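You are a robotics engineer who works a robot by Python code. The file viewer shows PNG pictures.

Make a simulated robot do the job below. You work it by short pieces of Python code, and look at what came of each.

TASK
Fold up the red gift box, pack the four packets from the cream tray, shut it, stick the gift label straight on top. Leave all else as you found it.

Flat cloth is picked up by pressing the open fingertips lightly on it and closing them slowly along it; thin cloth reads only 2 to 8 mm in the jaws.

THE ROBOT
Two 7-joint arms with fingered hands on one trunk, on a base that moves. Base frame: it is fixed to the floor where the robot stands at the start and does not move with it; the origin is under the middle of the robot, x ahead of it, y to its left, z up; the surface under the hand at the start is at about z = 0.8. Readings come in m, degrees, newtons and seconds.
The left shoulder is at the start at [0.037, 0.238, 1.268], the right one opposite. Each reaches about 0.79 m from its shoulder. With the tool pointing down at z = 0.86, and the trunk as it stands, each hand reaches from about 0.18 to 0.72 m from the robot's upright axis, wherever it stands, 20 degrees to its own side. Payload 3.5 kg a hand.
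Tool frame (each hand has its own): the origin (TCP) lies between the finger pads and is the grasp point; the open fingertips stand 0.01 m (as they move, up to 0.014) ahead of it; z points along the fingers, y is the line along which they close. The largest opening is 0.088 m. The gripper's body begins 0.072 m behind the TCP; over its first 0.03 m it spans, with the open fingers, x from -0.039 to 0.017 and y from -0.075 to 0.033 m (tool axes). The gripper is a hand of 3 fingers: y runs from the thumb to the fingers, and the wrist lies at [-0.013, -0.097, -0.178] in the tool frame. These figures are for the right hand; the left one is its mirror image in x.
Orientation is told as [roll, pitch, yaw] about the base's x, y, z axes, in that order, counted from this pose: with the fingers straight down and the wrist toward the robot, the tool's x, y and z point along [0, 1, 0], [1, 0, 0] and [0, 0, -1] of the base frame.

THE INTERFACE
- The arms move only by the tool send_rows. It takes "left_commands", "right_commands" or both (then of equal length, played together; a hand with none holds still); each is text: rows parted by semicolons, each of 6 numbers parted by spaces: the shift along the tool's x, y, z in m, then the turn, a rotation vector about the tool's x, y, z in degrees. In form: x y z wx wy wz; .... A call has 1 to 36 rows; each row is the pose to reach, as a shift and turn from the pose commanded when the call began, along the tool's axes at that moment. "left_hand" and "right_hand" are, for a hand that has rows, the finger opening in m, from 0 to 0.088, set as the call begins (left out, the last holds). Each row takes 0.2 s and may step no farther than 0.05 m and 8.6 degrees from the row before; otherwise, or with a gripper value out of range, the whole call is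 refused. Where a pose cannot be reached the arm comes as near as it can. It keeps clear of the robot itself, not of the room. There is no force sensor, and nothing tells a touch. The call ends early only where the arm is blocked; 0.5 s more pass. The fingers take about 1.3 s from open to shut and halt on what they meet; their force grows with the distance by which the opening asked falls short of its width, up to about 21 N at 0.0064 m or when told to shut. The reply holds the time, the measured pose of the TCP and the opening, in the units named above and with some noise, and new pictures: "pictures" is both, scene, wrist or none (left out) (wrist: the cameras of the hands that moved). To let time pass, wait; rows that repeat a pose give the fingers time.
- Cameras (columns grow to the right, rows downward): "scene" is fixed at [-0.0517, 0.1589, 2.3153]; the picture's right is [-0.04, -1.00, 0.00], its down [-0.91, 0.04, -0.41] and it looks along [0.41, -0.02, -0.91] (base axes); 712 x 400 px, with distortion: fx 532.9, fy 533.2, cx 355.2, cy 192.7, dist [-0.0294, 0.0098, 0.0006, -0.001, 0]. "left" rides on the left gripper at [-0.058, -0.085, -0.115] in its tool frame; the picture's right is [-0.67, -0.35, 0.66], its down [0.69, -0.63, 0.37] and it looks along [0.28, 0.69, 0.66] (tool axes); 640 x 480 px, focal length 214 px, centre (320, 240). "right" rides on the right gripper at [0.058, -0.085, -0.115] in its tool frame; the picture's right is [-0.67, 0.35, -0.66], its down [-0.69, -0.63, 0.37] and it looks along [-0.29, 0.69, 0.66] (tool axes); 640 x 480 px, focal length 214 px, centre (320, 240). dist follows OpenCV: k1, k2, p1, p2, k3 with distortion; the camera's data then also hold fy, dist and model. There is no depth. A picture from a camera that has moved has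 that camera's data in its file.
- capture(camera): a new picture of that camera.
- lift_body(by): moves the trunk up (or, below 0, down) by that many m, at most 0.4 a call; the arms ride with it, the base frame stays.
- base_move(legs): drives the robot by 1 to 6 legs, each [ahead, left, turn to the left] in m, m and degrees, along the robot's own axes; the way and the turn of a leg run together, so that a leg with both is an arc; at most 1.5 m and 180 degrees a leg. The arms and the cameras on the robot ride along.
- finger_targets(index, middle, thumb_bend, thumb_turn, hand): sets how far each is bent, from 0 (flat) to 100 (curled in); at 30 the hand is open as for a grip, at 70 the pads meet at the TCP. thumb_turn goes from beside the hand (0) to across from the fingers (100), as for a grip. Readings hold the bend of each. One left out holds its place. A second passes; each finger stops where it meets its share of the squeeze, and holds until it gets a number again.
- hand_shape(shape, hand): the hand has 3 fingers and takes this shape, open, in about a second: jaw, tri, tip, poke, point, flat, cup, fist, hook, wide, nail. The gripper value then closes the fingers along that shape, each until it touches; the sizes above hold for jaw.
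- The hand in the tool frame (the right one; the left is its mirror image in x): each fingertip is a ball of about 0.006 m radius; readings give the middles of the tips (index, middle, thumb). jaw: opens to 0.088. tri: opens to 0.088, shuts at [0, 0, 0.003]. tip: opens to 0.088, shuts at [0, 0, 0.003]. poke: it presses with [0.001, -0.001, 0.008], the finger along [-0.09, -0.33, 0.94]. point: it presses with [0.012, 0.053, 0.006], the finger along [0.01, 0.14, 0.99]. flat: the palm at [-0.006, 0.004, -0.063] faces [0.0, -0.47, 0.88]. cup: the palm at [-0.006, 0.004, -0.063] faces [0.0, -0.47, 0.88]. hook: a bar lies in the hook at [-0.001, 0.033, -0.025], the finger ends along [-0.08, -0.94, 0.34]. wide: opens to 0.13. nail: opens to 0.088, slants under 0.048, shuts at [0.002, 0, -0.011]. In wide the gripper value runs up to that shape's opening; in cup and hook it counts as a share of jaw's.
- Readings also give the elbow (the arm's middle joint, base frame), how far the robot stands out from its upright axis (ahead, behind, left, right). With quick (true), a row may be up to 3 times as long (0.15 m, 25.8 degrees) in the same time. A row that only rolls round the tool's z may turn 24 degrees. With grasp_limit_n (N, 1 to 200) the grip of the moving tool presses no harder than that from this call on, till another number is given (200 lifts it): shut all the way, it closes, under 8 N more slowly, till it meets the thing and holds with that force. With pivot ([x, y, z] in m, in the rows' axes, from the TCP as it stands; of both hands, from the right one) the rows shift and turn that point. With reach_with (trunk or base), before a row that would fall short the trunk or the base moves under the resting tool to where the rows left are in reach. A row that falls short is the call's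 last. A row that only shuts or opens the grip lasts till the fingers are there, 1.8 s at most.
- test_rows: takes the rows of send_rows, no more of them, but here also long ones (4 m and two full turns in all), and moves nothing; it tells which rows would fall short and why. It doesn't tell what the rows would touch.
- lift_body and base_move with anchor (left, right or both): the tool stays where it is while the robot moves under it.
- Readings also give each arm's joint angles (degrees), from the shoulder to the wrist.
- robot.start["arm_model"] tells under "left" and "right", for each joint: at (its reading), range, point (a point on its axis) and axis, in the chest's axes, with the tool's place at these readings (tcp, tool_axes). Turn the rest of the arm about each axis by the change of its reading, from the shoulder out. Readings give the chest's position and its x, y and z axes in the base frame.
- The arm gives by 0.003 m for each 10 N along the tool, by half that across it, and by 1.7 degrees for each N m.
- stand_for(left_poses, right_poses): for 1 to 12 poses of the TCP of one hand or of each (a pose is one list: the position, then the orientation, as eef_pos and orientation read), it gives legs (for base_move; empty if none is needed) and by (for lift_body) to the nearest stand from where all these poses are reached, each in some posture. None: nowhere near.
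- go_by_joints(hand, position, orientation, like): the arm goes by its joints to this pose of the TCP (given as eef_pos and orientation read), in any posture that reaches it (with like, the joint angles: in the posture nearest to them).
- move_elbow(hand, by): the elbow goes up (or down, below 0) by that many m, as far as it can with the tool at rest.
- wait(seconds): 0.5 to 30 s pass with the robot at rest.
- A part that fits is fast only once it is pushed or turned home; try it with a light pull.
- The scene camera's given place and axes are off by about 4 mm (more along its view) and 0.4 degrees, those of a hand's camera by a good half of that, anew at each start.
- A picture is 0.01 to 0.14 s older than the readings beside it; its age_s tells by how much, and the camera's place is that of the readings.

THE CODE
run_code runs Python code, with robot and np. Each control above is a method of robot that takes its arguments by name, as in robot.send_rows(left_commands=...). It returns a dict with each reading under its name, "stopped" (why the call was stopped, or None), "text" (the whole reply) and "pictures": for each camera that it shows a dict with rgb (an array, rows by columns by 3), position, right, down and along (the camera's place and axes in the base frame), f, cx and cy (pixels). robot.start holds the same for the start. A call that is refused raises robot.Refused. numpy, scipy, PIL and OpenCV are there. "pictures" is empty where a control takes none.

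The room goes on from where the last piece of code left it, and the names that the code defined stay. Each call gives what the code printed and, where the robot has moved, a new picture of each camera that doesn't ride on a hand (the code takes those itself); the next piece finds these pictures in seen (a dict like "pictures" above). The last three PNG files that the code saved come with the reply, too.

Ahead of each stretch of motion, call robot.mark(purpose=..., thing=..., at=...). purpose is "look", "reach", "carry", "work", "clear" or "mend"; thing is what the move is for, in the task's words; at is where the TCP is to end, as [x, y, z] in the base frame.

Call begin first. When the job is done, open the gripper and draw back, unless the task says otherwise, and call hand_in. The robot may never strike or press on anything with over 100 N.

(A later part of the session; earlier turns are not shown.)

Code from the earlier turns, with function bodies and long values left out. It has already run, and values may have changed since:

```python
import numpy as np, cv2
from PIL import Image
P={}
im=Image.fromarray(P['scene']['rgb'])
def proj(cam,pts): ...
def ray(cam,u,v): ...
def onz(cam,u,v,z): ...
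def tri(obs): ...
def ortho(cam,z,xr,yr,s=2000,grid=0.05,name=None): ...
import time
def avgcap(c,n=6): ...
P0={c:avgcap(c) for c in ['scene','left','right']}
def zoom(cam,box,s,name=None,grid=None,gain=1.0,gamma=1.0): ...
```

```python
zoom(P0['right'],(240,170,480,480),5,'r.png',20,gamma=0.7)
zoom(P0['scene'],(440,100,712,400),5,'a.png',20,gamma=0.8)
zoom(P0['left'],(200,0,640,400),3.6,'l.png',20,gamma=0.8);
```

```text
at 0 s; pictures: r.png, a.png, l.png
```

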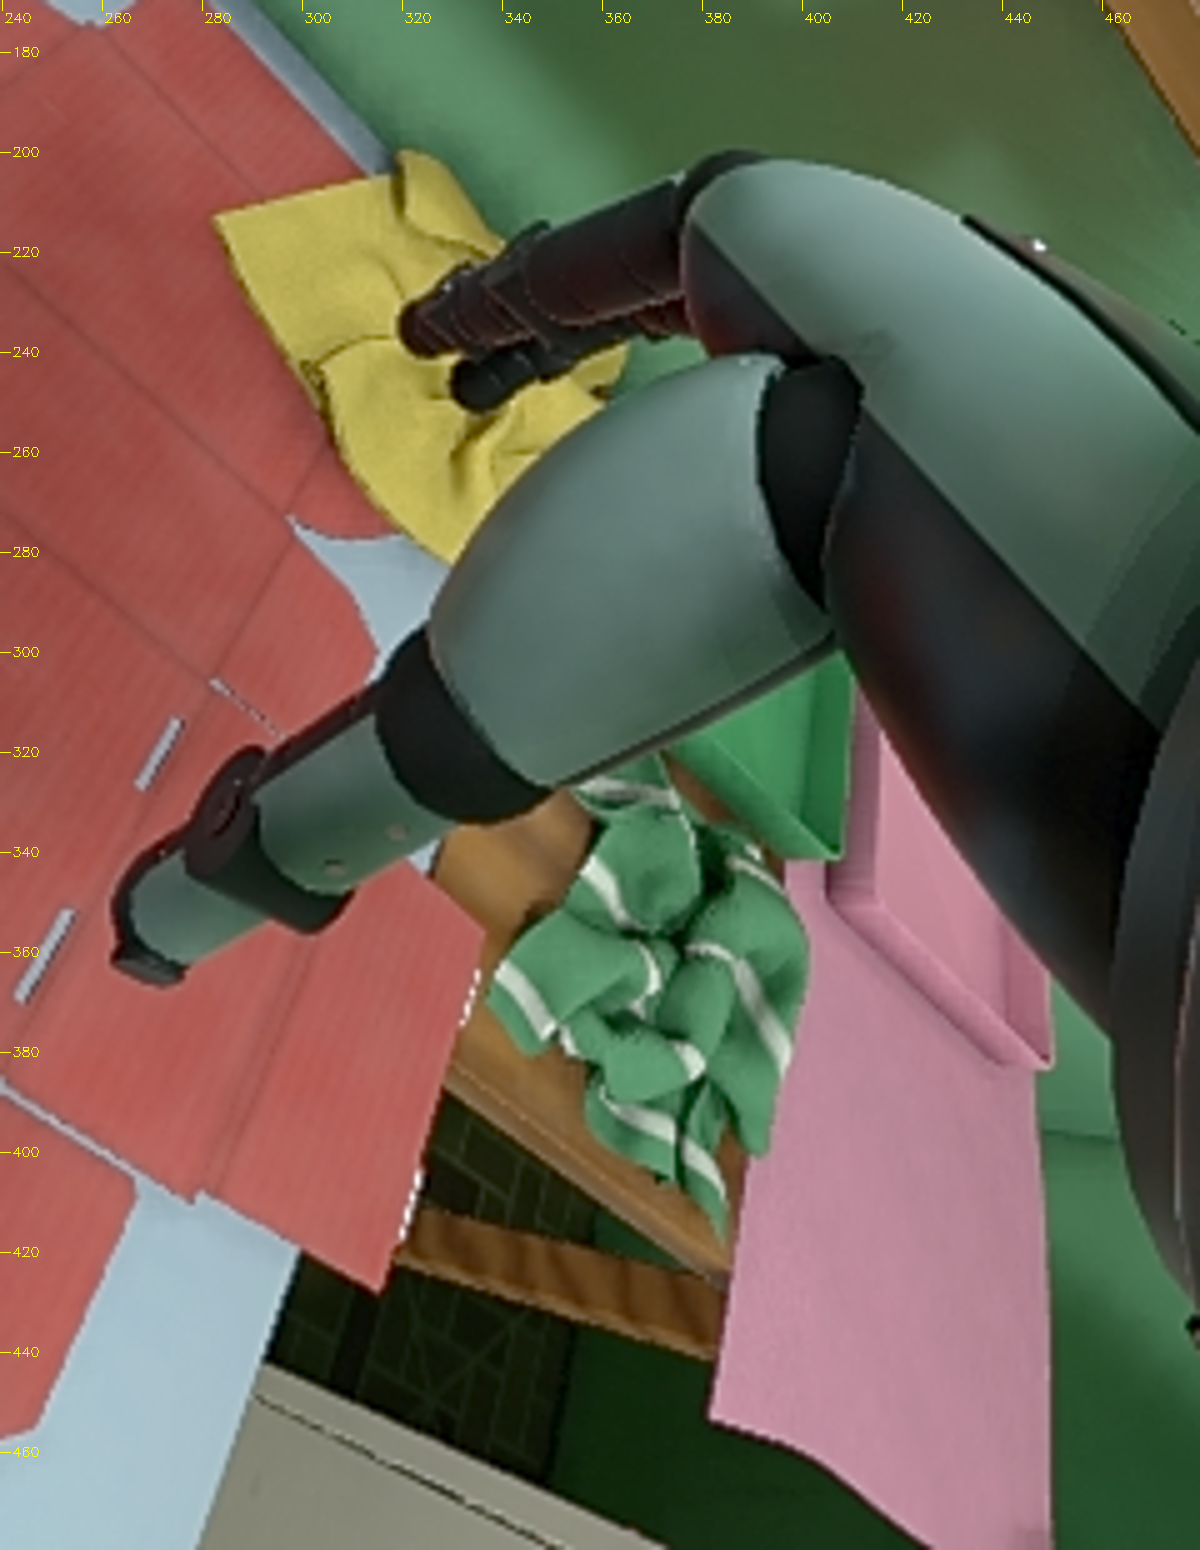

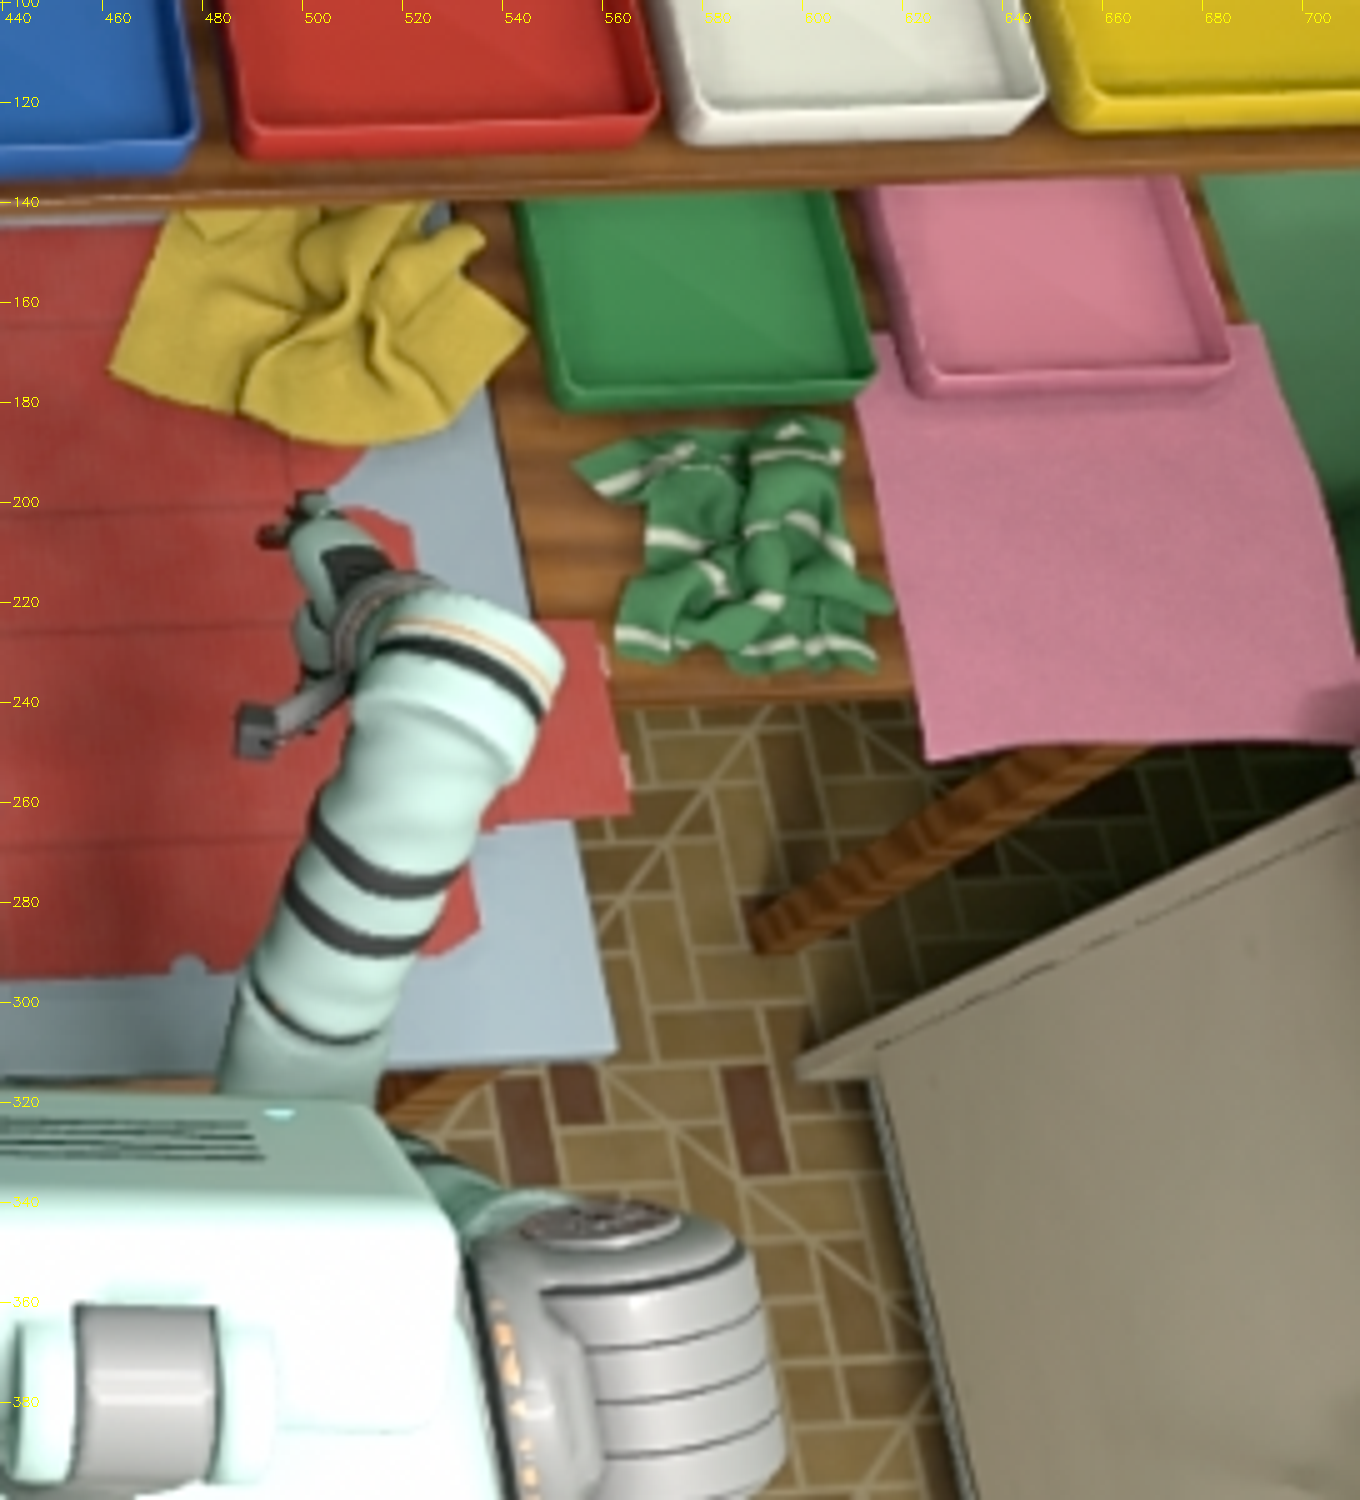

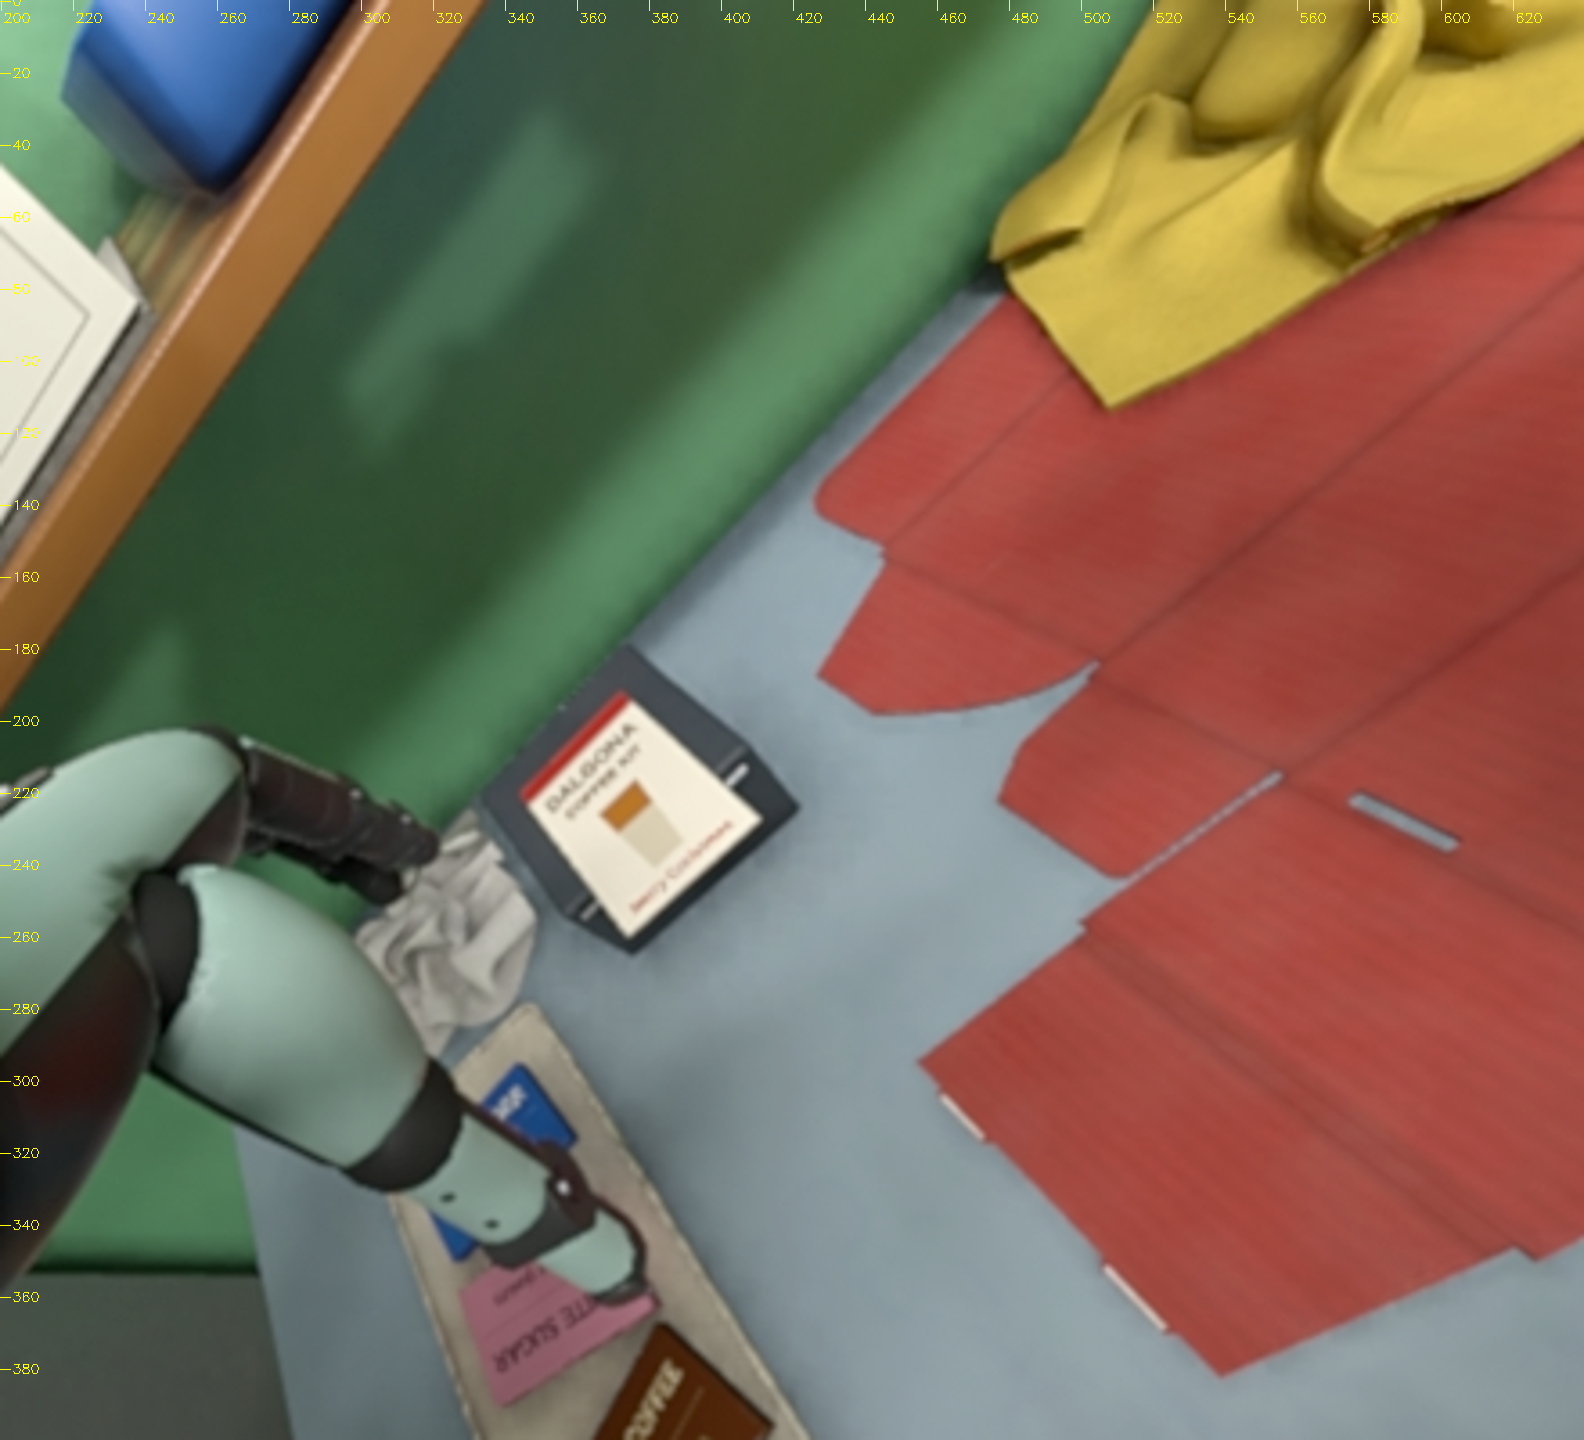

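```python
S,Lc,Rc=P0['scene'],P0['left'],P0['right']
def zp(box,s,x,y): return (box[0]+x/s-0.5, box[1]+y/s-0.5)
np.set_printoptions(precision=4,suppress=True)
bs=(440,100);br=(240,170);bl=(200,0)
print('pink corner',tri([(S,*zp(bs,5,926,762)),(Rc,*zp(br,5,710,1418))]))
print('green cloth corner',tri([(S,*zp(bs,5,615,650)),(Rc,*zp(br,5,487,995))]))
print('cloth corner',tri([(S,*zp(bs,5,108,370)),(Rc,*zp(br,5,215,218)),(Lc,*zp(bl,3.6,1110,408))]))
print('label FR',tri([(Rc,*zp((0,0),4.5,727,467)),(Lc,*zp(bl,3.6,762,818)),(S,*zp((230,120),4.4,691,320))]))
print('label FL',tri([(Rc,*zp((0,0),4.5,503,248)),(Lc,*zp(bl,3.6,628,938))]))
print('label BR',tri([(Rc,*zp((0,0),4.5,966,412)),(Lc,*zp(bl,3.6,622,690)),(S,*zp((230,120),4.4,680,168))]))
print('label BL',tri([(Rc,*zp((0,0),4.5,805,236)),(Lc,*zp(bl,3.6,520,797)),(S,*zp((230,120),4.4,569,171))]))
print('disp top FR',tri([(Rc,*zp((0,0),4.5,860,504)),(Lc,*zp(bl,3.6,748,748))]))
print('disp bot FR',tri([(Rc,*zp((0,0),4.5,815,632)),(Lc,*zp(bl,3.6,799,806))]))
print('sheet corner',tri([(Lc,*zp(bl,3.6,142,303)),(S,*zp((230,120),4.4,680,78))]))
# shelf lower front edge: intersect planes (line parallel to y)
def xz_line(cam,u,v):
    d=ray(cam,u,v);return cam['position'][[0,2]],d[[0,2]]
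def isect(a,b):
    t=np.linalg.solve(np.c_[a[1],-b[1]],b[0]-a[0]);return a[0]+t[0]*a[1]
print('shelf lower edge',isect(xz_line(S,*zp(bs,5,170,210)),xz_line(Rc,*zp(br,5,1105,0))),isect(xz_line(S,*zp(bs,5,170,210)),xz_line(Lc,*zp(bl,3.6,490,0))))
print('cloth ridge',tri([(S,*zp(bs,5,350,295)),(Lc,*zp(bl,3.6,1385,60))]))
print('door foot',onz(S,*zp(bs,5,797,1075),0), onz(S,*zp(bs,5,870,1075),0.05),onz(S,*zp(bs,5,955,1495),0.05),'leg',onz(S,*zp(bs,5,755,945),0))
print('table corner',onz(S,*zp(bs,5,617,1052),0.8),onz(Rc,*zp(br,5,297,1250),0.8),onz(Rc,*zp(br,5,198,1545),0.8))
print('door',isect(xz_line(S,*zp(bs,5,1355,780)),xz_line(Rc,*zp(br,5,262,1362))))
for o in ([0,0,0],[0,-25,0],[0,-40,0]):
    print(o,robot.stand_for(right_poses=[[0.71,-0.355,0.81]+o,[0.70,-0.355,0.9]+o],left_poses=[[0.5,-0.207,0.805,0,0,0],[0.33,-0.2,0.805,0,0,0]])['text'])
```

```text
pink corner (array([ 0.3982, -0.6635,  0.805 ]), [0.0012367402361871714, 0.0012367402361871927])
green cloth corner (array([ 0.4764, -0.4914,  0.8033]), [0.0017198977288182425, 0.0017198977288182212])
cloth corner (array([ 0.6782, -0.2063,  0.8011]), [0.001178000738981043, 0.0005334819750614589, 0.0015049139475344431])
label FR (array([0.5907, 0.0404, 0.8733]), [0.00038099984075948696, 0.0013511617217706298, 0.0010746756018797684])
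label FL (array([0.5899, 0.1181, 0.8731]), [0.0008292886238016769, 0.000829288623801574])
label BR (array([0.7058, 0.0407, 0.8738]), [0.0009724436354670593, 0.0010552907408314844, 0.0013664381526302606])
label BL (array([0.7064, 0.1186, 0.8729]), [0.0008388918857011892, 0.0021028097541681296, 0.002237479479711987])
disp top FR (array([0.6267, 0.0215, 0.8682]), [0.001548542766582291, 0.0015485427665823076])
disp bot FR (array([0.6259, 0.0208, 0.8012]), [6.996645094971649e-05, 6.996645094963705e-05])
sheet corner (array([0.6197, 0.0603, 1.1501]), [0.000996277591214245, 0.0009962775912142339])
shelf lower edge [0.6068 1.1356] [0.6107 1.1288]
cloth ridge (array([ 0.7143, -0.3678,  0.8103]), [0.007515112243116539, 0.007515112243116826])
door foot [ 0.3632 -0.9193  0.    ] [ 0.3514 -0.9588  0.05  ] [ 0.0158 -0.9497  0.05  ] leg [ 0.4786 -0.9073  0.    ]
table corner [ 0.2374 -0.446   0.8   ] [ 0.3717 -0.4451  0.8   ] [ 0.3028 -0.446   0.8   ]
door [0.3366 0.9483]
[0, 0, 0] legs: [[-0.075, -0.375, 0.0], [0.0, 0.0, 30.0]]
by: -0.3
[0, -25, 0] legs: [[-0.075, -0.15, 0.0]]
by: -0.3
[0, -40, 0] legs: [[-0.075, -0.15, 0.0]]
by: -0.3
at 0 s; pictures: scene
```

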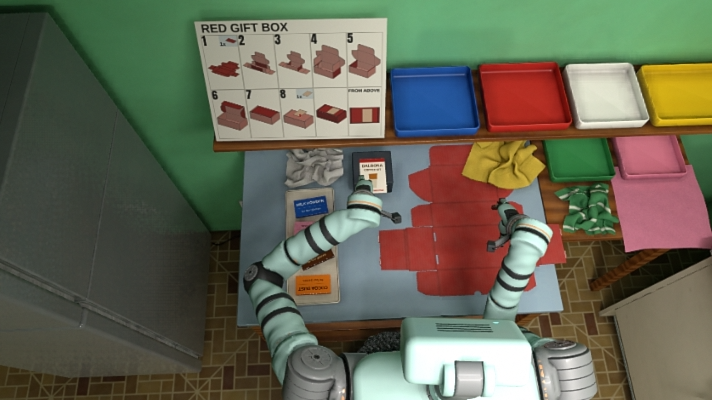

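```python
from scipy.spatial.transform import Rotation as Rot, Slerp
from scipy.optimize import least_squares
R0=np.array([[0,1,0],[1,0,0],[0,0,-1]],float).T
def Rrpy(o): return Rot.from_euler('xyz',o,degrees=True).as_matrix()@R0
def rpy(R): return Rot.from_matrix(R@R0.T).as_euler('xyz',degrees=True)
def Rax(ax,deg):
    ax={'x':[1,0,0],'y':[0,1,0],'z':[0,0,1]}.get(ax,ax) if isinstance(ax,str) else ax
    ax=np.array(ax,float);return Rot.from_rotvec(ax/np.linalg.norm(ax)*np.radians(deg)).as_matrix()
def A(*a): return np.array(a,float)
def Rzy(z,y):
    z=A(*z);z/=np.linalg.norm(z);y=A(*y);y=y-z*(y@z);y/=np.linalg.norm(y);return np.c_[np.cross(y,z),y,z]
last=dict(robot.start)
cmd={}
def meas(h): return A(*last[h+'_eef_pos']),Rrpy(last[h+'_orientation'])
def sync(hs=('left','right')):
    for h in hs: cmd[h]=meas(h)
sync()
def upd(r,show=True):
    for k,v in r.items():
        if k not in('pictures',): last[k]=v
    if show:
        print('t',r.get('clock'),'stopped',r.get('stopped'))
        for h in('left','right'):
            p,R=meas(h)
            print(h,p,np.round(last[h+'_orientation'],1),'err mm',np.round((p-cmd[h][0])*1000,1),'%.1fdeg'%np.degrees(Rot.from_matrix(R@cmd[h][1].T).magnitude()),'gap',last[h+'_finger_gap'],last[h+'_bend'],'q',last[h+'_joint angles'],'elb',last[h+'_elbow'])
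        t=r['text']
        extra=[l for l in t.split('\n') if not l.startswith(('clock','left_','right_','trunk travel','robot x','stands out','chest '))]
        if extra: print('  |',' / '.join(extra))
    return r
def interp(a,b,t):
    return a[0]+(b[0]-a[0])*t, Rot.from_rotvec(Rot.from_matrix(b[1]@a[1].T).as_rotvec()*t).as_matrix()@a[1]
def dist(a,b): return np.linalg.norm(a[0]-b[0]),np.degrees(Rot.from_matrix(b[1]@a[1].T).magnitude())
def seg(a,b,step=0.04,rstep=8.0,n=None):
    d,r=dist(a,b)
    if n is None: n=max(1,int(np.ceil(max(d/step,r/rstep)-1e-6)))
    return [interp(a,b,(i+1)/n) for i in range(n)]
def path(a,wps,step=0.04,rstep=8.0):
    out=[]
    for w in wps:
        s=w[2] if len(w)>2 else step
        out+=seg(a,w[:2],s,rstep);a=w[:2]
    return out
def smooth(a,wps,n=None,step=0.04,rstep=7.5,rnd=0.25):
    # polyline through wps with rounded corners, resampled evenly with ease at both ends
    P=[a]+[w[:2] for w in wps]
    for it in range(3):
        Q=[P[0]]
        for i in range(len(P)-1):
            if i>0: Q.append(interp(P[i],P[i+1],rnd))
            if i<len(P)-2: Q.append(interp(P[i],P[i+1],1-rnd))
        Q.append(P[-1]);P=Q
    c=np.r_[0,np.cumsum([max(dist(P[i],P[i+1])[0]/step,dist(P[i],P[i+1])[1]/rstep,1e-9) for i in range(len(P)-1)])]
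    if n is None: n=int(np.ceil(c[-1]))+1
    w=np.ones(n)
    if n>2: w[0]=0.6;w[-1]=0.45
    ts=np.cumsum(w)/w.sum()*c[-1]
    out=[]
    for t in ts:
        i=min(np.searchsorted(c,t)-1,len(P)-2);i=max(i,0)
        out.append(interp(P[i],P[i+1],min(1,(t-c[i])/(c[i+1]-c[i]))))
    return out
def rows(h,poses):
    p0,Rr=cmd[h];o=[]
    for p,R in poses:
        d=Rr.T@(p-p0);w=np.degrees(Rot.from_matrix(Rr.T@R).as_rotvec())
        o.append(' '.join('%.5f'%x for x in d)+' '+' '.join('%.3f'%x for x in w))
    return '; '.join(o)
def pad(L,R):
    if L and R:
        n=max(len(L),len(R));L=L+[L[-1]]*(n-len(L));R=R+[R[-1]]*(n-len(R))
    return L,R
def test(L=None,R=None):
    L,R=pad(L,R);k={}
    if L:k['left_commands']=rows('left',L)
    if R:k['right_commands']=rows('right',R)
    return robot.test_rows(**k)['text']
def go(L=None,R=None,lh=None,rh=None,show=True,**kw):
    L,R=pad(L,R);n=len(L or R)
    for i in range(0,n,36):
        k=dict(kw)
        if L:
            k['left_commands']=rows('left',L[i:i+36])
            if lh is not None and i==0:k['left_hand']=lh
        if R:
            k['right_commands']=rows('right',R[i:i+36])
            if rh is not None and i==0:k['right_hand']=rh
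        r=robot.send_rows(**k)
        if L:cmd['left']=L[i:i+36][-1]
        if R:cmd['right']=R[i:i+36][-1]
        upd(r,show and (i+36>=n or r['stopped'] is not None))
        if r['stopped']:
            print('STOPPED',r['stopped']);sync([h for h,x in(('left',L),('right',R)) if x]);raise RuntimeError('stopped: '+str(r['stopped']))
    return r
def mark(p,t,at): robot.mark(purpose=p,thing=t,at=[float(x) for x in at])
# arm model
AM=robot.start['arm_model']
def chest(): return A(*last['chest position']),np.array(last['chest axes']).T
def fk(h,q,ch=None):
    m=AM[h];R=np.eye(3);t=np.zeros(3);pts=[]
    for i in range(7):
        p=A(*m['point'][i]);pts.append(R@p+t)
        Ri=Rax(m['axis'][i],q[i]-m['at'][i]);t=t+R@(p-Ri@p);R=R@Ri
    cp,cR=ch or chest()
    return cR@(R@A(*m['tcp'])+t)+cp,cR@R@np.array(m['tool_axes']).T,np.array(pts)@cR.T+cp
def ik(h,pose,q0,ch=None,w=0.0003):
    rg=np.array(AM[h]['range']);q0=np.clip(q0,rg[:,0]+2.1,rg[:,1]-2.1)
    def f(q):
        p,R,_=fk(h,q,ch);return np.r_[(p-pose[0])*5,Rot.from_matrix(R@pose[1].T).as_rotvec(),(q-q0)*w]
    s=least_squares(f,q0,bounds=(rg[:,0]+2,rg[:,1]-2),x_scale=50,max_nfev=60)
    p,R,pts=fk(h,s.x,ch);return s.x,dist((p,R),pose),pts
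for h in('left','right'):
    p,R,pts=fk(h,last[h+'_joint angles']);print(p,rpy(R));print(pts)
# box model: frame at base centre, top face z=0
def mir(poly): return [(u,-v) for u,v in poly][::-1]
a_,b_=0.0665,0.1135
PAN={}
def addp(name,parent,hp,hax,poly): PAN[name]=(parent,A(*hp),A(*hax),np.array([(u,v,0) for u,v in poly]))
addp('base',None,(0,0,0),(1,0,0),[(-a_,-b_),(a_,-b_),(a_,b_),(-a_,b_)])
addp('F','base',(-a_,0,0),(0,1,0),[(-a_,-.1103),(-a_,.1103),(-.145,.1103),(-.145,-.1103)])
addp('B','base',(a_,0,0),(0,-1,0),[(a_,-.1103),(.1445,-.1103),(.1445,.1103),(a_,.1103)])
addp('lid','B',(.1445,0,0),(0,-1,0),[(.1445,-.1025),(.2755,-.1025),(.2755,.1025),(.1445,.1025)])
addp('tuck','lid',(.2755,0,0),(0,-1,0),[(.2755,-.0965),(.330,-.0965),(.342,-.091),(.3475,-.079),(.3475,.079),(.342,.091),(.330,.0965),(.2755,.0965)])
for s,n in((1,'L'),(-1,'R')):
    f=(lambda p:p) if s>0 else mir
    addp('eF'+n,'F',(0,s*.1103,0),(s,0,0),f([(-.0695,.1103),(-.0695,.168),(-.073,.1722),(-.127,.1722),(-.140,.149),(-.143,.1103)]))
    addp('eB'+n,'B',(0,s*.1103,0),(s,0,0),f([(.0695,.1103),(.0695,.168),(.073,.1722),(.127,.1722),(.140,.149),(.143,.1103)]))
    addp('d'+n,'lid',(0,s*.1025,0),(s,0,0),f([(.147,.1025),(.148,.112),(.160,.134),(.178,.153),(.202,.1705),(.244,.1705),(.268,.1025)]))
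    addp('S'+n,'base',(0,s*b_,0),(s,0,0),f([(-.0677,b_),(.0677,b_),(.0677,.1915),(-.0677,.1915)]))
    addp('sp'+n,'S'+n,(0,s*.1915,0),(s,0,0),f([(-.064,.1915),(.064,.1915),(.064,.198),(-.064,.198)]))
    addp('I'+n,'sp'+n,(0,s*.198,0),(s,0,0),f([(-.064,.198),(.064,.198),(.061,.2738),(-.061,.2738)]))
def boxT(bx,ang):
    T={}
    Rb=Rax('z',bx.get('yaw',0))@Rax('y',bx.get('pitch',0))@Rax('x',bx.get('roll',0))
    for n,(par,hp,hax,poly) in PAN.items():
        if par is None: T[n]=(Rb,A(bx['x'],bx['y'],bx.get('z',0.8015)))
        else:
            R,t=T[par];Ri=Rax(hax,ang.get(n,0));T[n]=(R@Ri,t+R@(hp-Ri@hp))
    return T
def boxpolys(bx,ang):
    T=boxT(bx,ang);return {n:PAN[n][3]@T[n][0].T+T[n][1] for n in PAN}
def overlay(cam,polys,box=None,s=2,name=None,gamma=0.8,col=(0,255,255),grid=20):
    H,W=cam['rgb'].shape[:2];box=box or (0,0,W,H)
    im=zoom(cam,box,s,None,grid,gamma=gamma);ov=im.copy()
    for n,p in polys.items():
        for i in range(len(p)):
            q=np.linspace(p[i],p[(i+1)%len(p)],12);q=q[(q-cam['position'])@cam['along']>0.015]
            if len(q)<2: continue
            uv=(proj(cam,q)-box[:2]+0.5)*s
            cv2.polylines(ov,[np.clip(uv*16,-1e6,1e6).astype(np.int32)],False,col,1,cv2.LINE_AA,4)
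    im=cv2.addWeighted(im,0.35,ov,0.65,0)
    if name: Image.fromarray(im).save(name)
    return im
BX=dict(x=0.4355,y=-0.207,yaw=0)
overlay(Rc,boxpolys(BX,{}),None,2.5,'r.png');
```

```text
[0.4799 0.1114 1.0636] [-0.0051 -0.1675 -0.0186]
[[0.0211 0.1728 1.2619]
 [0.0366 0.2381 1.268 ]
 [0.1011 0.2803 1.2209]
 [0.2704 0.3588 1.1186]
 [0.3244 0.2862 1.1508]
 [0.3825 0.1242 1.2411]
 [0.4157 0.1242 1.1973]]
[ 0.4074 -0.224   1.0488] [-0.0452 -0.0794  0.0205]
[[ 0.0211 -0.1732  1.2618]
 [ 0.0289 -0.2401  1.263 ]
 [ 0.0576 -0.2254  1.1786]
 [ 0.152  -0.1931  0.9907]
 [ 0.2201 -0.2057  1.0571]
 [ 0.3103 -0.2365  1.2265]
 [ 0.3435 -0.2366  1.1825]]
at 0 s; pictures: r.png
```

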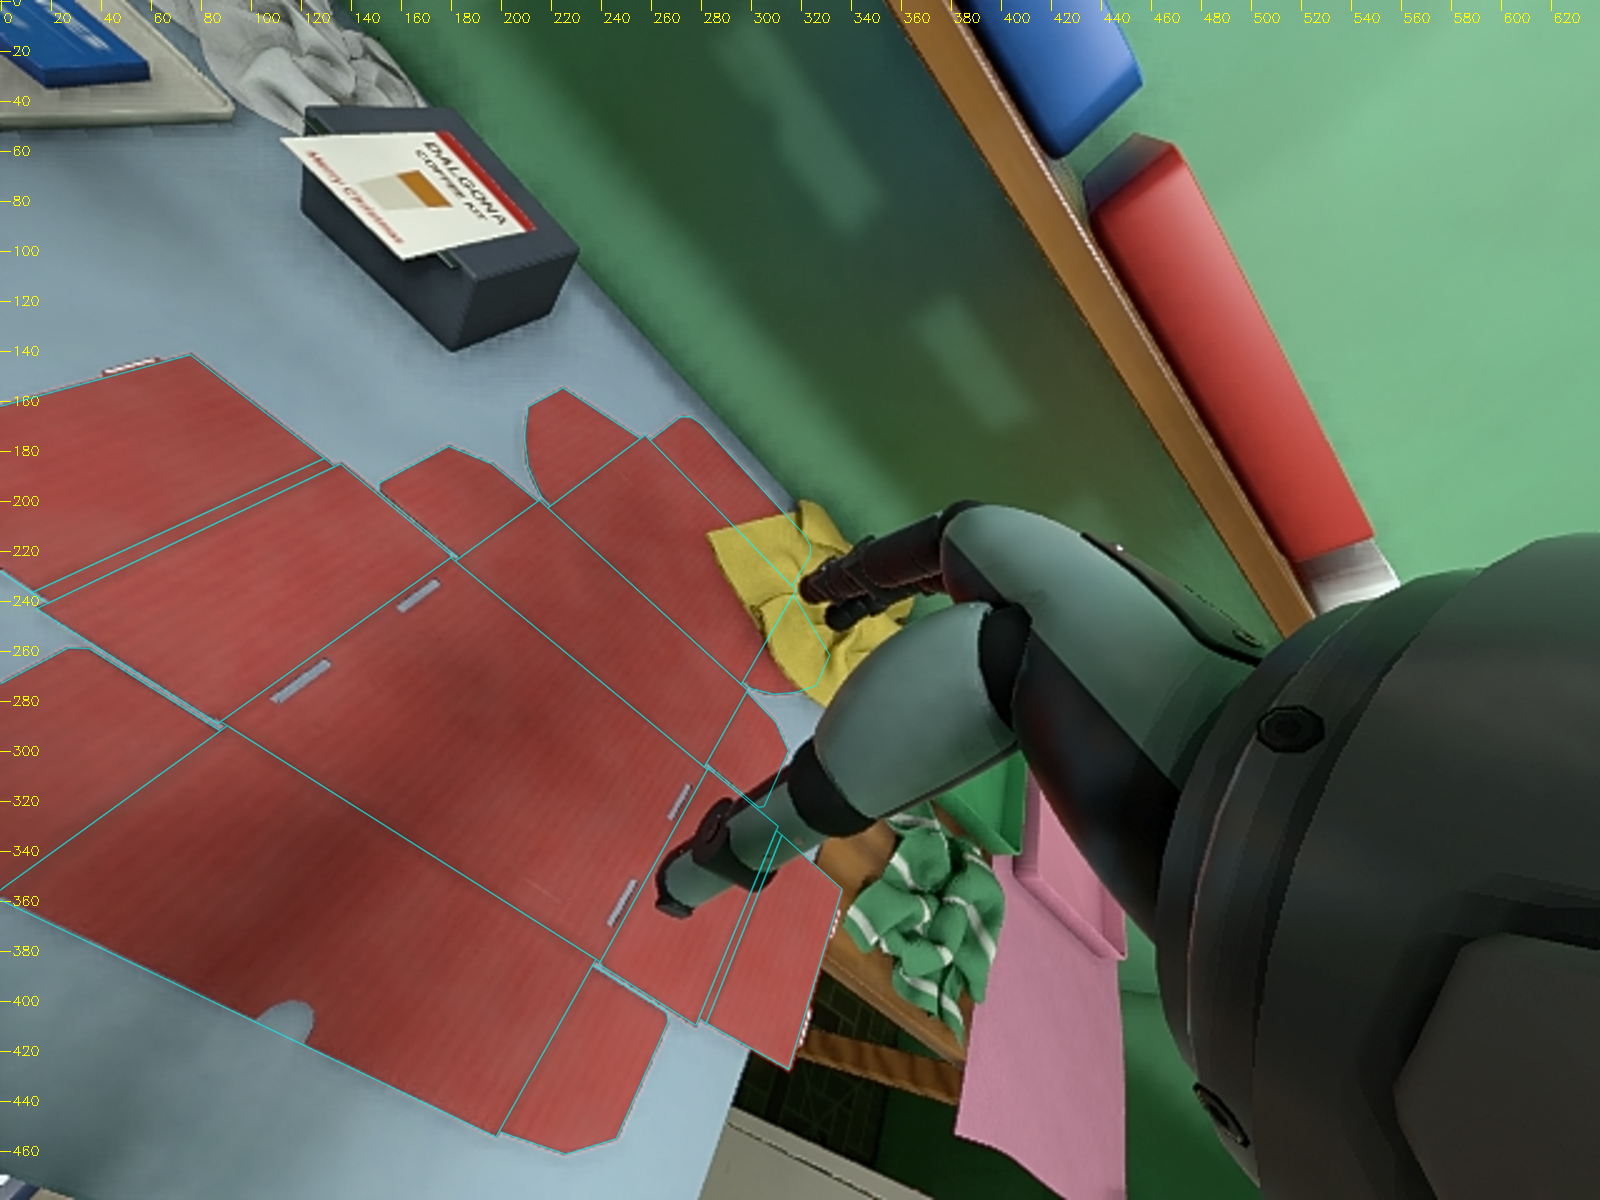

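```python
for x in (0.60,0.62,0.64,0.66,0.68,0.70,0.73,0.76,0.79,0.82):
    print(x,test(R=[(A(x,-0.25,0.81),Rrpy([0,-10,0]))]).replace('\n',' | '))
```

```text
0.6 every row is in reach | right fingertips at the last pose, as now bent (base frame): [[0.647, -0.244, 0.818], [0.648, -0.258, 0.817], [0.549, -0.249, 0.802]]
0.62 every row is in reach | right fingertips at the last pose, as now bent (base frame): [[0.667, -0.244, 0.818], [0.668, -0.258, 0.817], [0.569, -0.249, 0.802]]
0.64 every row is in reach | right fingertips at the last pose, as now bent (base frame): [[0.687, -0.244, 0.818], [0.688, -0.258, 0.817], [0.589, -0.249, 0.802]]
0.66 every row is in reach | right fingertips at the last pose, as now bent (base frame): [[0.707, -0.244, 0.818], [0.708, -0.258, 0.817], [0.609, -0.249, 0.802]]
0.68 right hand would fall short: row 1 (row 1: the arm is stretched; short by 0.006 m and 0.0 degrees; the last pose is in reach with the trunk moved by -0.1 m; with reach_with the robot looks for a place from which the rows are in reach) | right fingertips at the last pose, as now bent (base frame): [[0.727, -0.244, 0.818], [0.728, -0.258, 0.817], [0.629, -0.249, 0.802]]
0.7 right hand would fall short: row 1 (row 1: the arm is stretched; short by 0.024 m and 1.0 degrees; the last pose is in reach with the trunk moved by -0.1 m; with reach_with the robot looks for a place from which the rows are in reach) | right fingertips at the last pose, as now bent (base frame): [[0.747, -0.244, 0.818], [0.748, -0.258, 0.818], [0.649, -0.249, 0.802]]
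0.73 right hand would fall short: row 1 (row 1: the arm is stretched; short by 0.051 m and 1.0 degrees; the last pose is in reach with the trunk moved by -0.15 m; with reach_with the robot looks for a place from which the rows are in reach) | right fingertips at the last pose, as now bent (base frame): [[0.777, -0.244, 0.818], [0.778, -0.258, 0.818], [0.679, -0.249, 0.802]]
0.76 right hand would fall short: row 1 (row 1: the arm is stretched; short by 0.079 m and 2.0 degrees; the last pose is in reach with the trunk moved by -0.2 m; with reach_with the robot looks for a place from which the rows are in reach) | right fingertips at the last pose, as now bent (base frame): [[0.807, -0.244, 0.819], [0.808, -0.258, 0.818], [0.709, -0.249, 0.802]]
0.79 right hand would fall short: row 1 (row 1: the arm is stretched; short by 0.107 m and 2.0 degrees; the last pose is in reach with the trunk moved by -0.25 m; with reach_with the robot looks for a place from which the rows are in reach) | right fingertips at the last pose, as now bent (base frame): [[0.837, -0.244, 0.819], [0.838, -0.258, 0.818], [0.739, -0.249, 0.802]]
0.82 right hand would fall short: row 1 (row 1: the arm is stretched; short by 0.135 m and 3.0 degrees; the last pose is in reach with the trunk moved by -0.3 m; with reach_with the robot looks for a place from which the rows are in reach) | right fingertips at the last pose, as now bent (base frame): [[0.867, -0.244, 0.819], [0.868, -0.258, 0.818], [0.769, -0.249, 0.802]]
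at 0 s; pictures: scene
```

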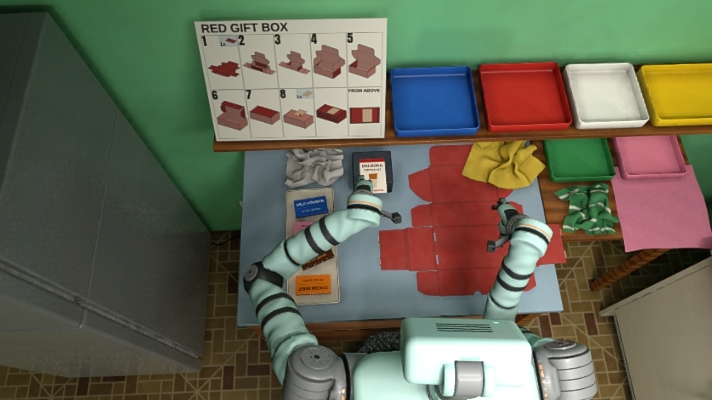

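```python
mark('reach','yellow cloth on the red gift box',[0.70,-0.34,0.816])
r=robot.base_move(legs=[[0,-0.107,0]]);upd(r,False);sync();upd(r)
print(last['robot x, y, heading'])
L=smooth(cmd['left'],[(A(0.455,-0.13,1.03),Rrpy([0,0,-90]))],rstep=12)
L=smooth(cmd['left'],[(A(0.455,-0.13,1.03),Rrpy([0,0,-90]))])
R=smooth(cmd['right'],[(A(0.55,-0.35,1.04),Rrpy([0,-15,0]))],n=len(L))
print(test(L,R))
```

```text
t 1.7 stopped None
left [0.4811 0.0011 1.0608] [ 0.2  0.1 -0.1] err mm [0. 0. 0.] 0.0deg gap 0.0877 [30.0, 30.0, 30.0, 97.0] q [50.2, 34.6, -37.7, 114.7, 75.2, -126.1, 102.6] elb [0.2746, 0.2481, 1.1178]
right [ 0.409  -0.3337  1.045 ] [ 0.1  0.3 -0.1] err mm [0. 0. 0.] 0.0deg gap 0.0877 [30.0, 30.0, 30.0, 97.0] q [23.0, -8.2, 10.6, 133.8, 55.5, -152.6, 53.8] elb [0.1527, -0.2982, 0.9932]
[0.0006, -0.1041, -0.4]
every row is in reach
left fingertips at the last pose, as now bent (base frame): [[0.45, -0.176, 1.03], [0.464, -0.177, 1.029], [0.455, -0.077, 1.031]]
right fingertips at the last pose, as now bent (base frame): [[0.597, -0.343, 1.054], [0.598, -0.357, 1.053], [0.501, -0.348, 1.029]]
at 2 s; pictures: scene
```

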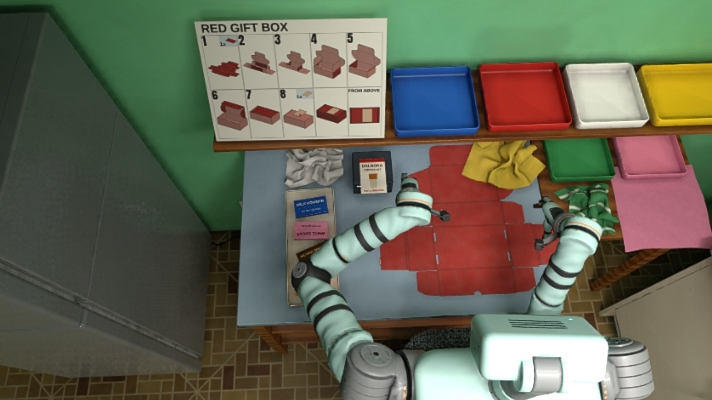

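```python
r=robot.capture(camera='right');print(r['text'])
print(robot.test_rows(left_commands='0 0 0 0 0 0',right_commands='0 0 0 0 0 0')['text'])
r=robot.capture(camera='left');print(r['text']);print({k:v for k,v in r['pictures']['left'].items() if k!='rgb'})
```

```text
taken
every row is in reach
left fingertips at the last pose, as now bent (base frame): [[0.53, -0.001, 1.06], [0.531, 0.013, 1.059], [0.431, 0.004, 1.061]]
right fingertips at the last pose, as now bent (base frame): [[0.457, -0.326, 1.046], [0.458, -0.34, 1.045], [0.358, -0.331, 1.047]]
taken
{'position': array([ 0.3975, -0.0558,  1.1762]), 'right': array([-0.3523, -0.667 , -0.6565]), 'down': array([-0.6283,  0.6885, -0.3623]), 'along': array([ 0.6936,  0.2849, -0.6616]), 'f': 213.6, 'cx': 320.0, 'cy': 240.0, 'age_s': 0.109}
at 2 s; pictures: scene
```

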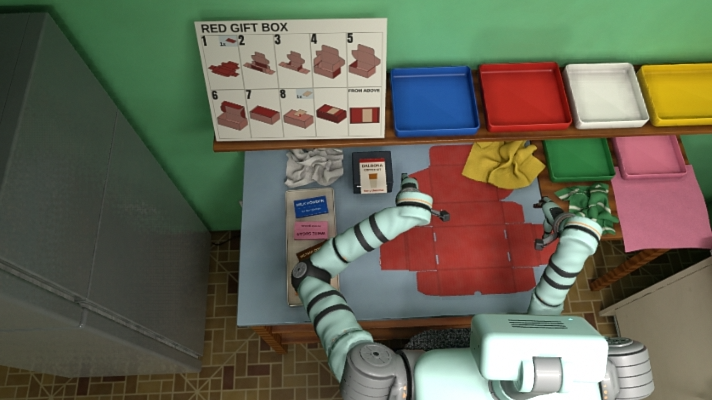

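```python
import re,json
def cmdfit(hs=('left','right'),n=6):
    rng=np.random.default_rng(1)
    D=np.array([[.5,0,0],[-.5,0,0],[0,.5,0],[0,-.5,0],[0,0,.5],[0,0,-.5]])+rng.uniform(-.01,.01,(6,3))
    obs={h:[] for h in hs}
    for d in D:
        t=robot.test_rows(**{h+'_commands':'%.5f %.5f %.5f 0 0 0'%tuple(d) for h in hs})['text']
        for h in hs:
            m=re.search(h+r' fingertips at the last pose[^:]*: (\[\[.*?\]\])',t);obs[h].append(np.mean(json.loads(m.group(1)),0))
    for h in hs:
        X=D+np.mean(last[h+'_fingertips'],0);Y=np.array(obs[h])
        Rr=Rot.align_vectors(Y-Y.mean(0),X-X.mean(0))[0].as_matrix();p=Y.mean(0)-Rr@X.mean(0)
        print(h,'cmd',p,rpy(Rr).round(2),'vs tracked',((p-cmd[h][0])*1000).round(1),'%.2f'%dist((p,Rr),cmd[h])[1])
        cmd[h]=(p,Rr)
t0=time.time();cmdfit();print(time.time()-t0)
L=smooth(cmd['left'],[(A(0.455,-0.13,1.03),Rrpy([0,0,-90]))])
R=smooth(cmd['right'],[(A(0.55,-0.35,1.04),Rrpy([0,-15,0]))],n=len(L))
go(L,R,rh=0.06)
r=robot.lift_body(by=-0.16);upd(r,False);cmdfit();upd(r)
print(last['chest position'],last['chest axes'],last['stands out'])
def look(cs=('left','right')):
    return {c:robot.capture(camera=c)['pictures'][c] for c in cs}
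V=look()
overlay(V['left'],boxpolys(BX,{}),None,2,'l.png');overlay(V['right'],boxpolys(BX,{}),None,2,'r.png');
```

```text
left cmd [0.4817 0.0038 1.062 ] [-0.02  0.02 -0.09] vs tracked [0.6 2.7 1.2] 0.23
right cmd [ 0.4084 -0.3309  1.0476] [-0.02  0.11 -0.18] vs tracked [-0.6  2.8  2.6] 0.24
11.765603303909302
t 5.2 stopped None
left [ 0.4552 -0.1305  1.0304] [ -0.3  -0.3 -89.9] err mm [ 0.2 -0.5  0.4] 0.4deg gap 0.0877 [30.0, 30.0, 30.0, 97.0] q [55.5, 21.1, -37.7, 88.6, 102.2, -97.4, -1.7] elb [0.2934, 0.1805, 1.1164]
right [ 0.5485 -0.3505  1.04  ] [ -0.2 -14.9   0.1] err mm [-1.5 -0.5  0. ] 0.2deg gap 0.0602 [43.0, 43.0, 43.0, 99.0] q [27.6, 18.6, -1.4, 110.3, 40.7, -98.6, 44.6] elb [0.1848, -0.4322, 1.0159]
  | left joints allow a turn about the tool's z of: [90.0, -110.0] / right joints allow a turn about the tool's z of: [80.0, -280.0]
left cmd [ 0.454  -0.13    0.8772] [ -0.6    0.16 -89.83] vs tracked [  -1.     0.  -152.8] 0.64
right cmd [ 0.5498 -0.3504  0.8895] [ -0.23 -14.68  -0.07] vs tracked [  -0.2   -0.4 -150.5] 0.41
t 7.7 stopped the arm was blocked; the commanded pose is now the measured one
left [ 0.4529 -0.1289  0.8784] [ -0.6   0.1 -89.9] err mm [-1.1  1.1  1.2] 0.1deg gap 0.0877 [30.0, 30.0, 30.0, 97.0] q [68.4, 34.8, -51.8, 100.5, 103.9, -81.2, 3.2] elb [0.3494, 0.2206, 1.0015]
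right [ 0.5494 -0.3501  0.8898] [ -0.3 -14.6  -0.2] err mm [-0.4  0.3  0.3] 0.2deg gap 0.0602 [43.0, 43.0, 43.0, 99.0] q [29.9, 14.6, 3.9, 120.0, 41.3, -105.9, 43.5] elb [0.2024, -0.4072, 0.8442]
  | stopped: the arm was blocked; the commanded pose is now the measured one
[0.0255, -0.1061, 1.1177] [[0.9838, -0.0019, -0.179], [0.0019, 1.0, -0.0003], [0.179, 0.0, 0.9838]] [0.6, 0.23, 0.398, 0.358]
at 8 s; pictures: scene, l.png, r.png
```

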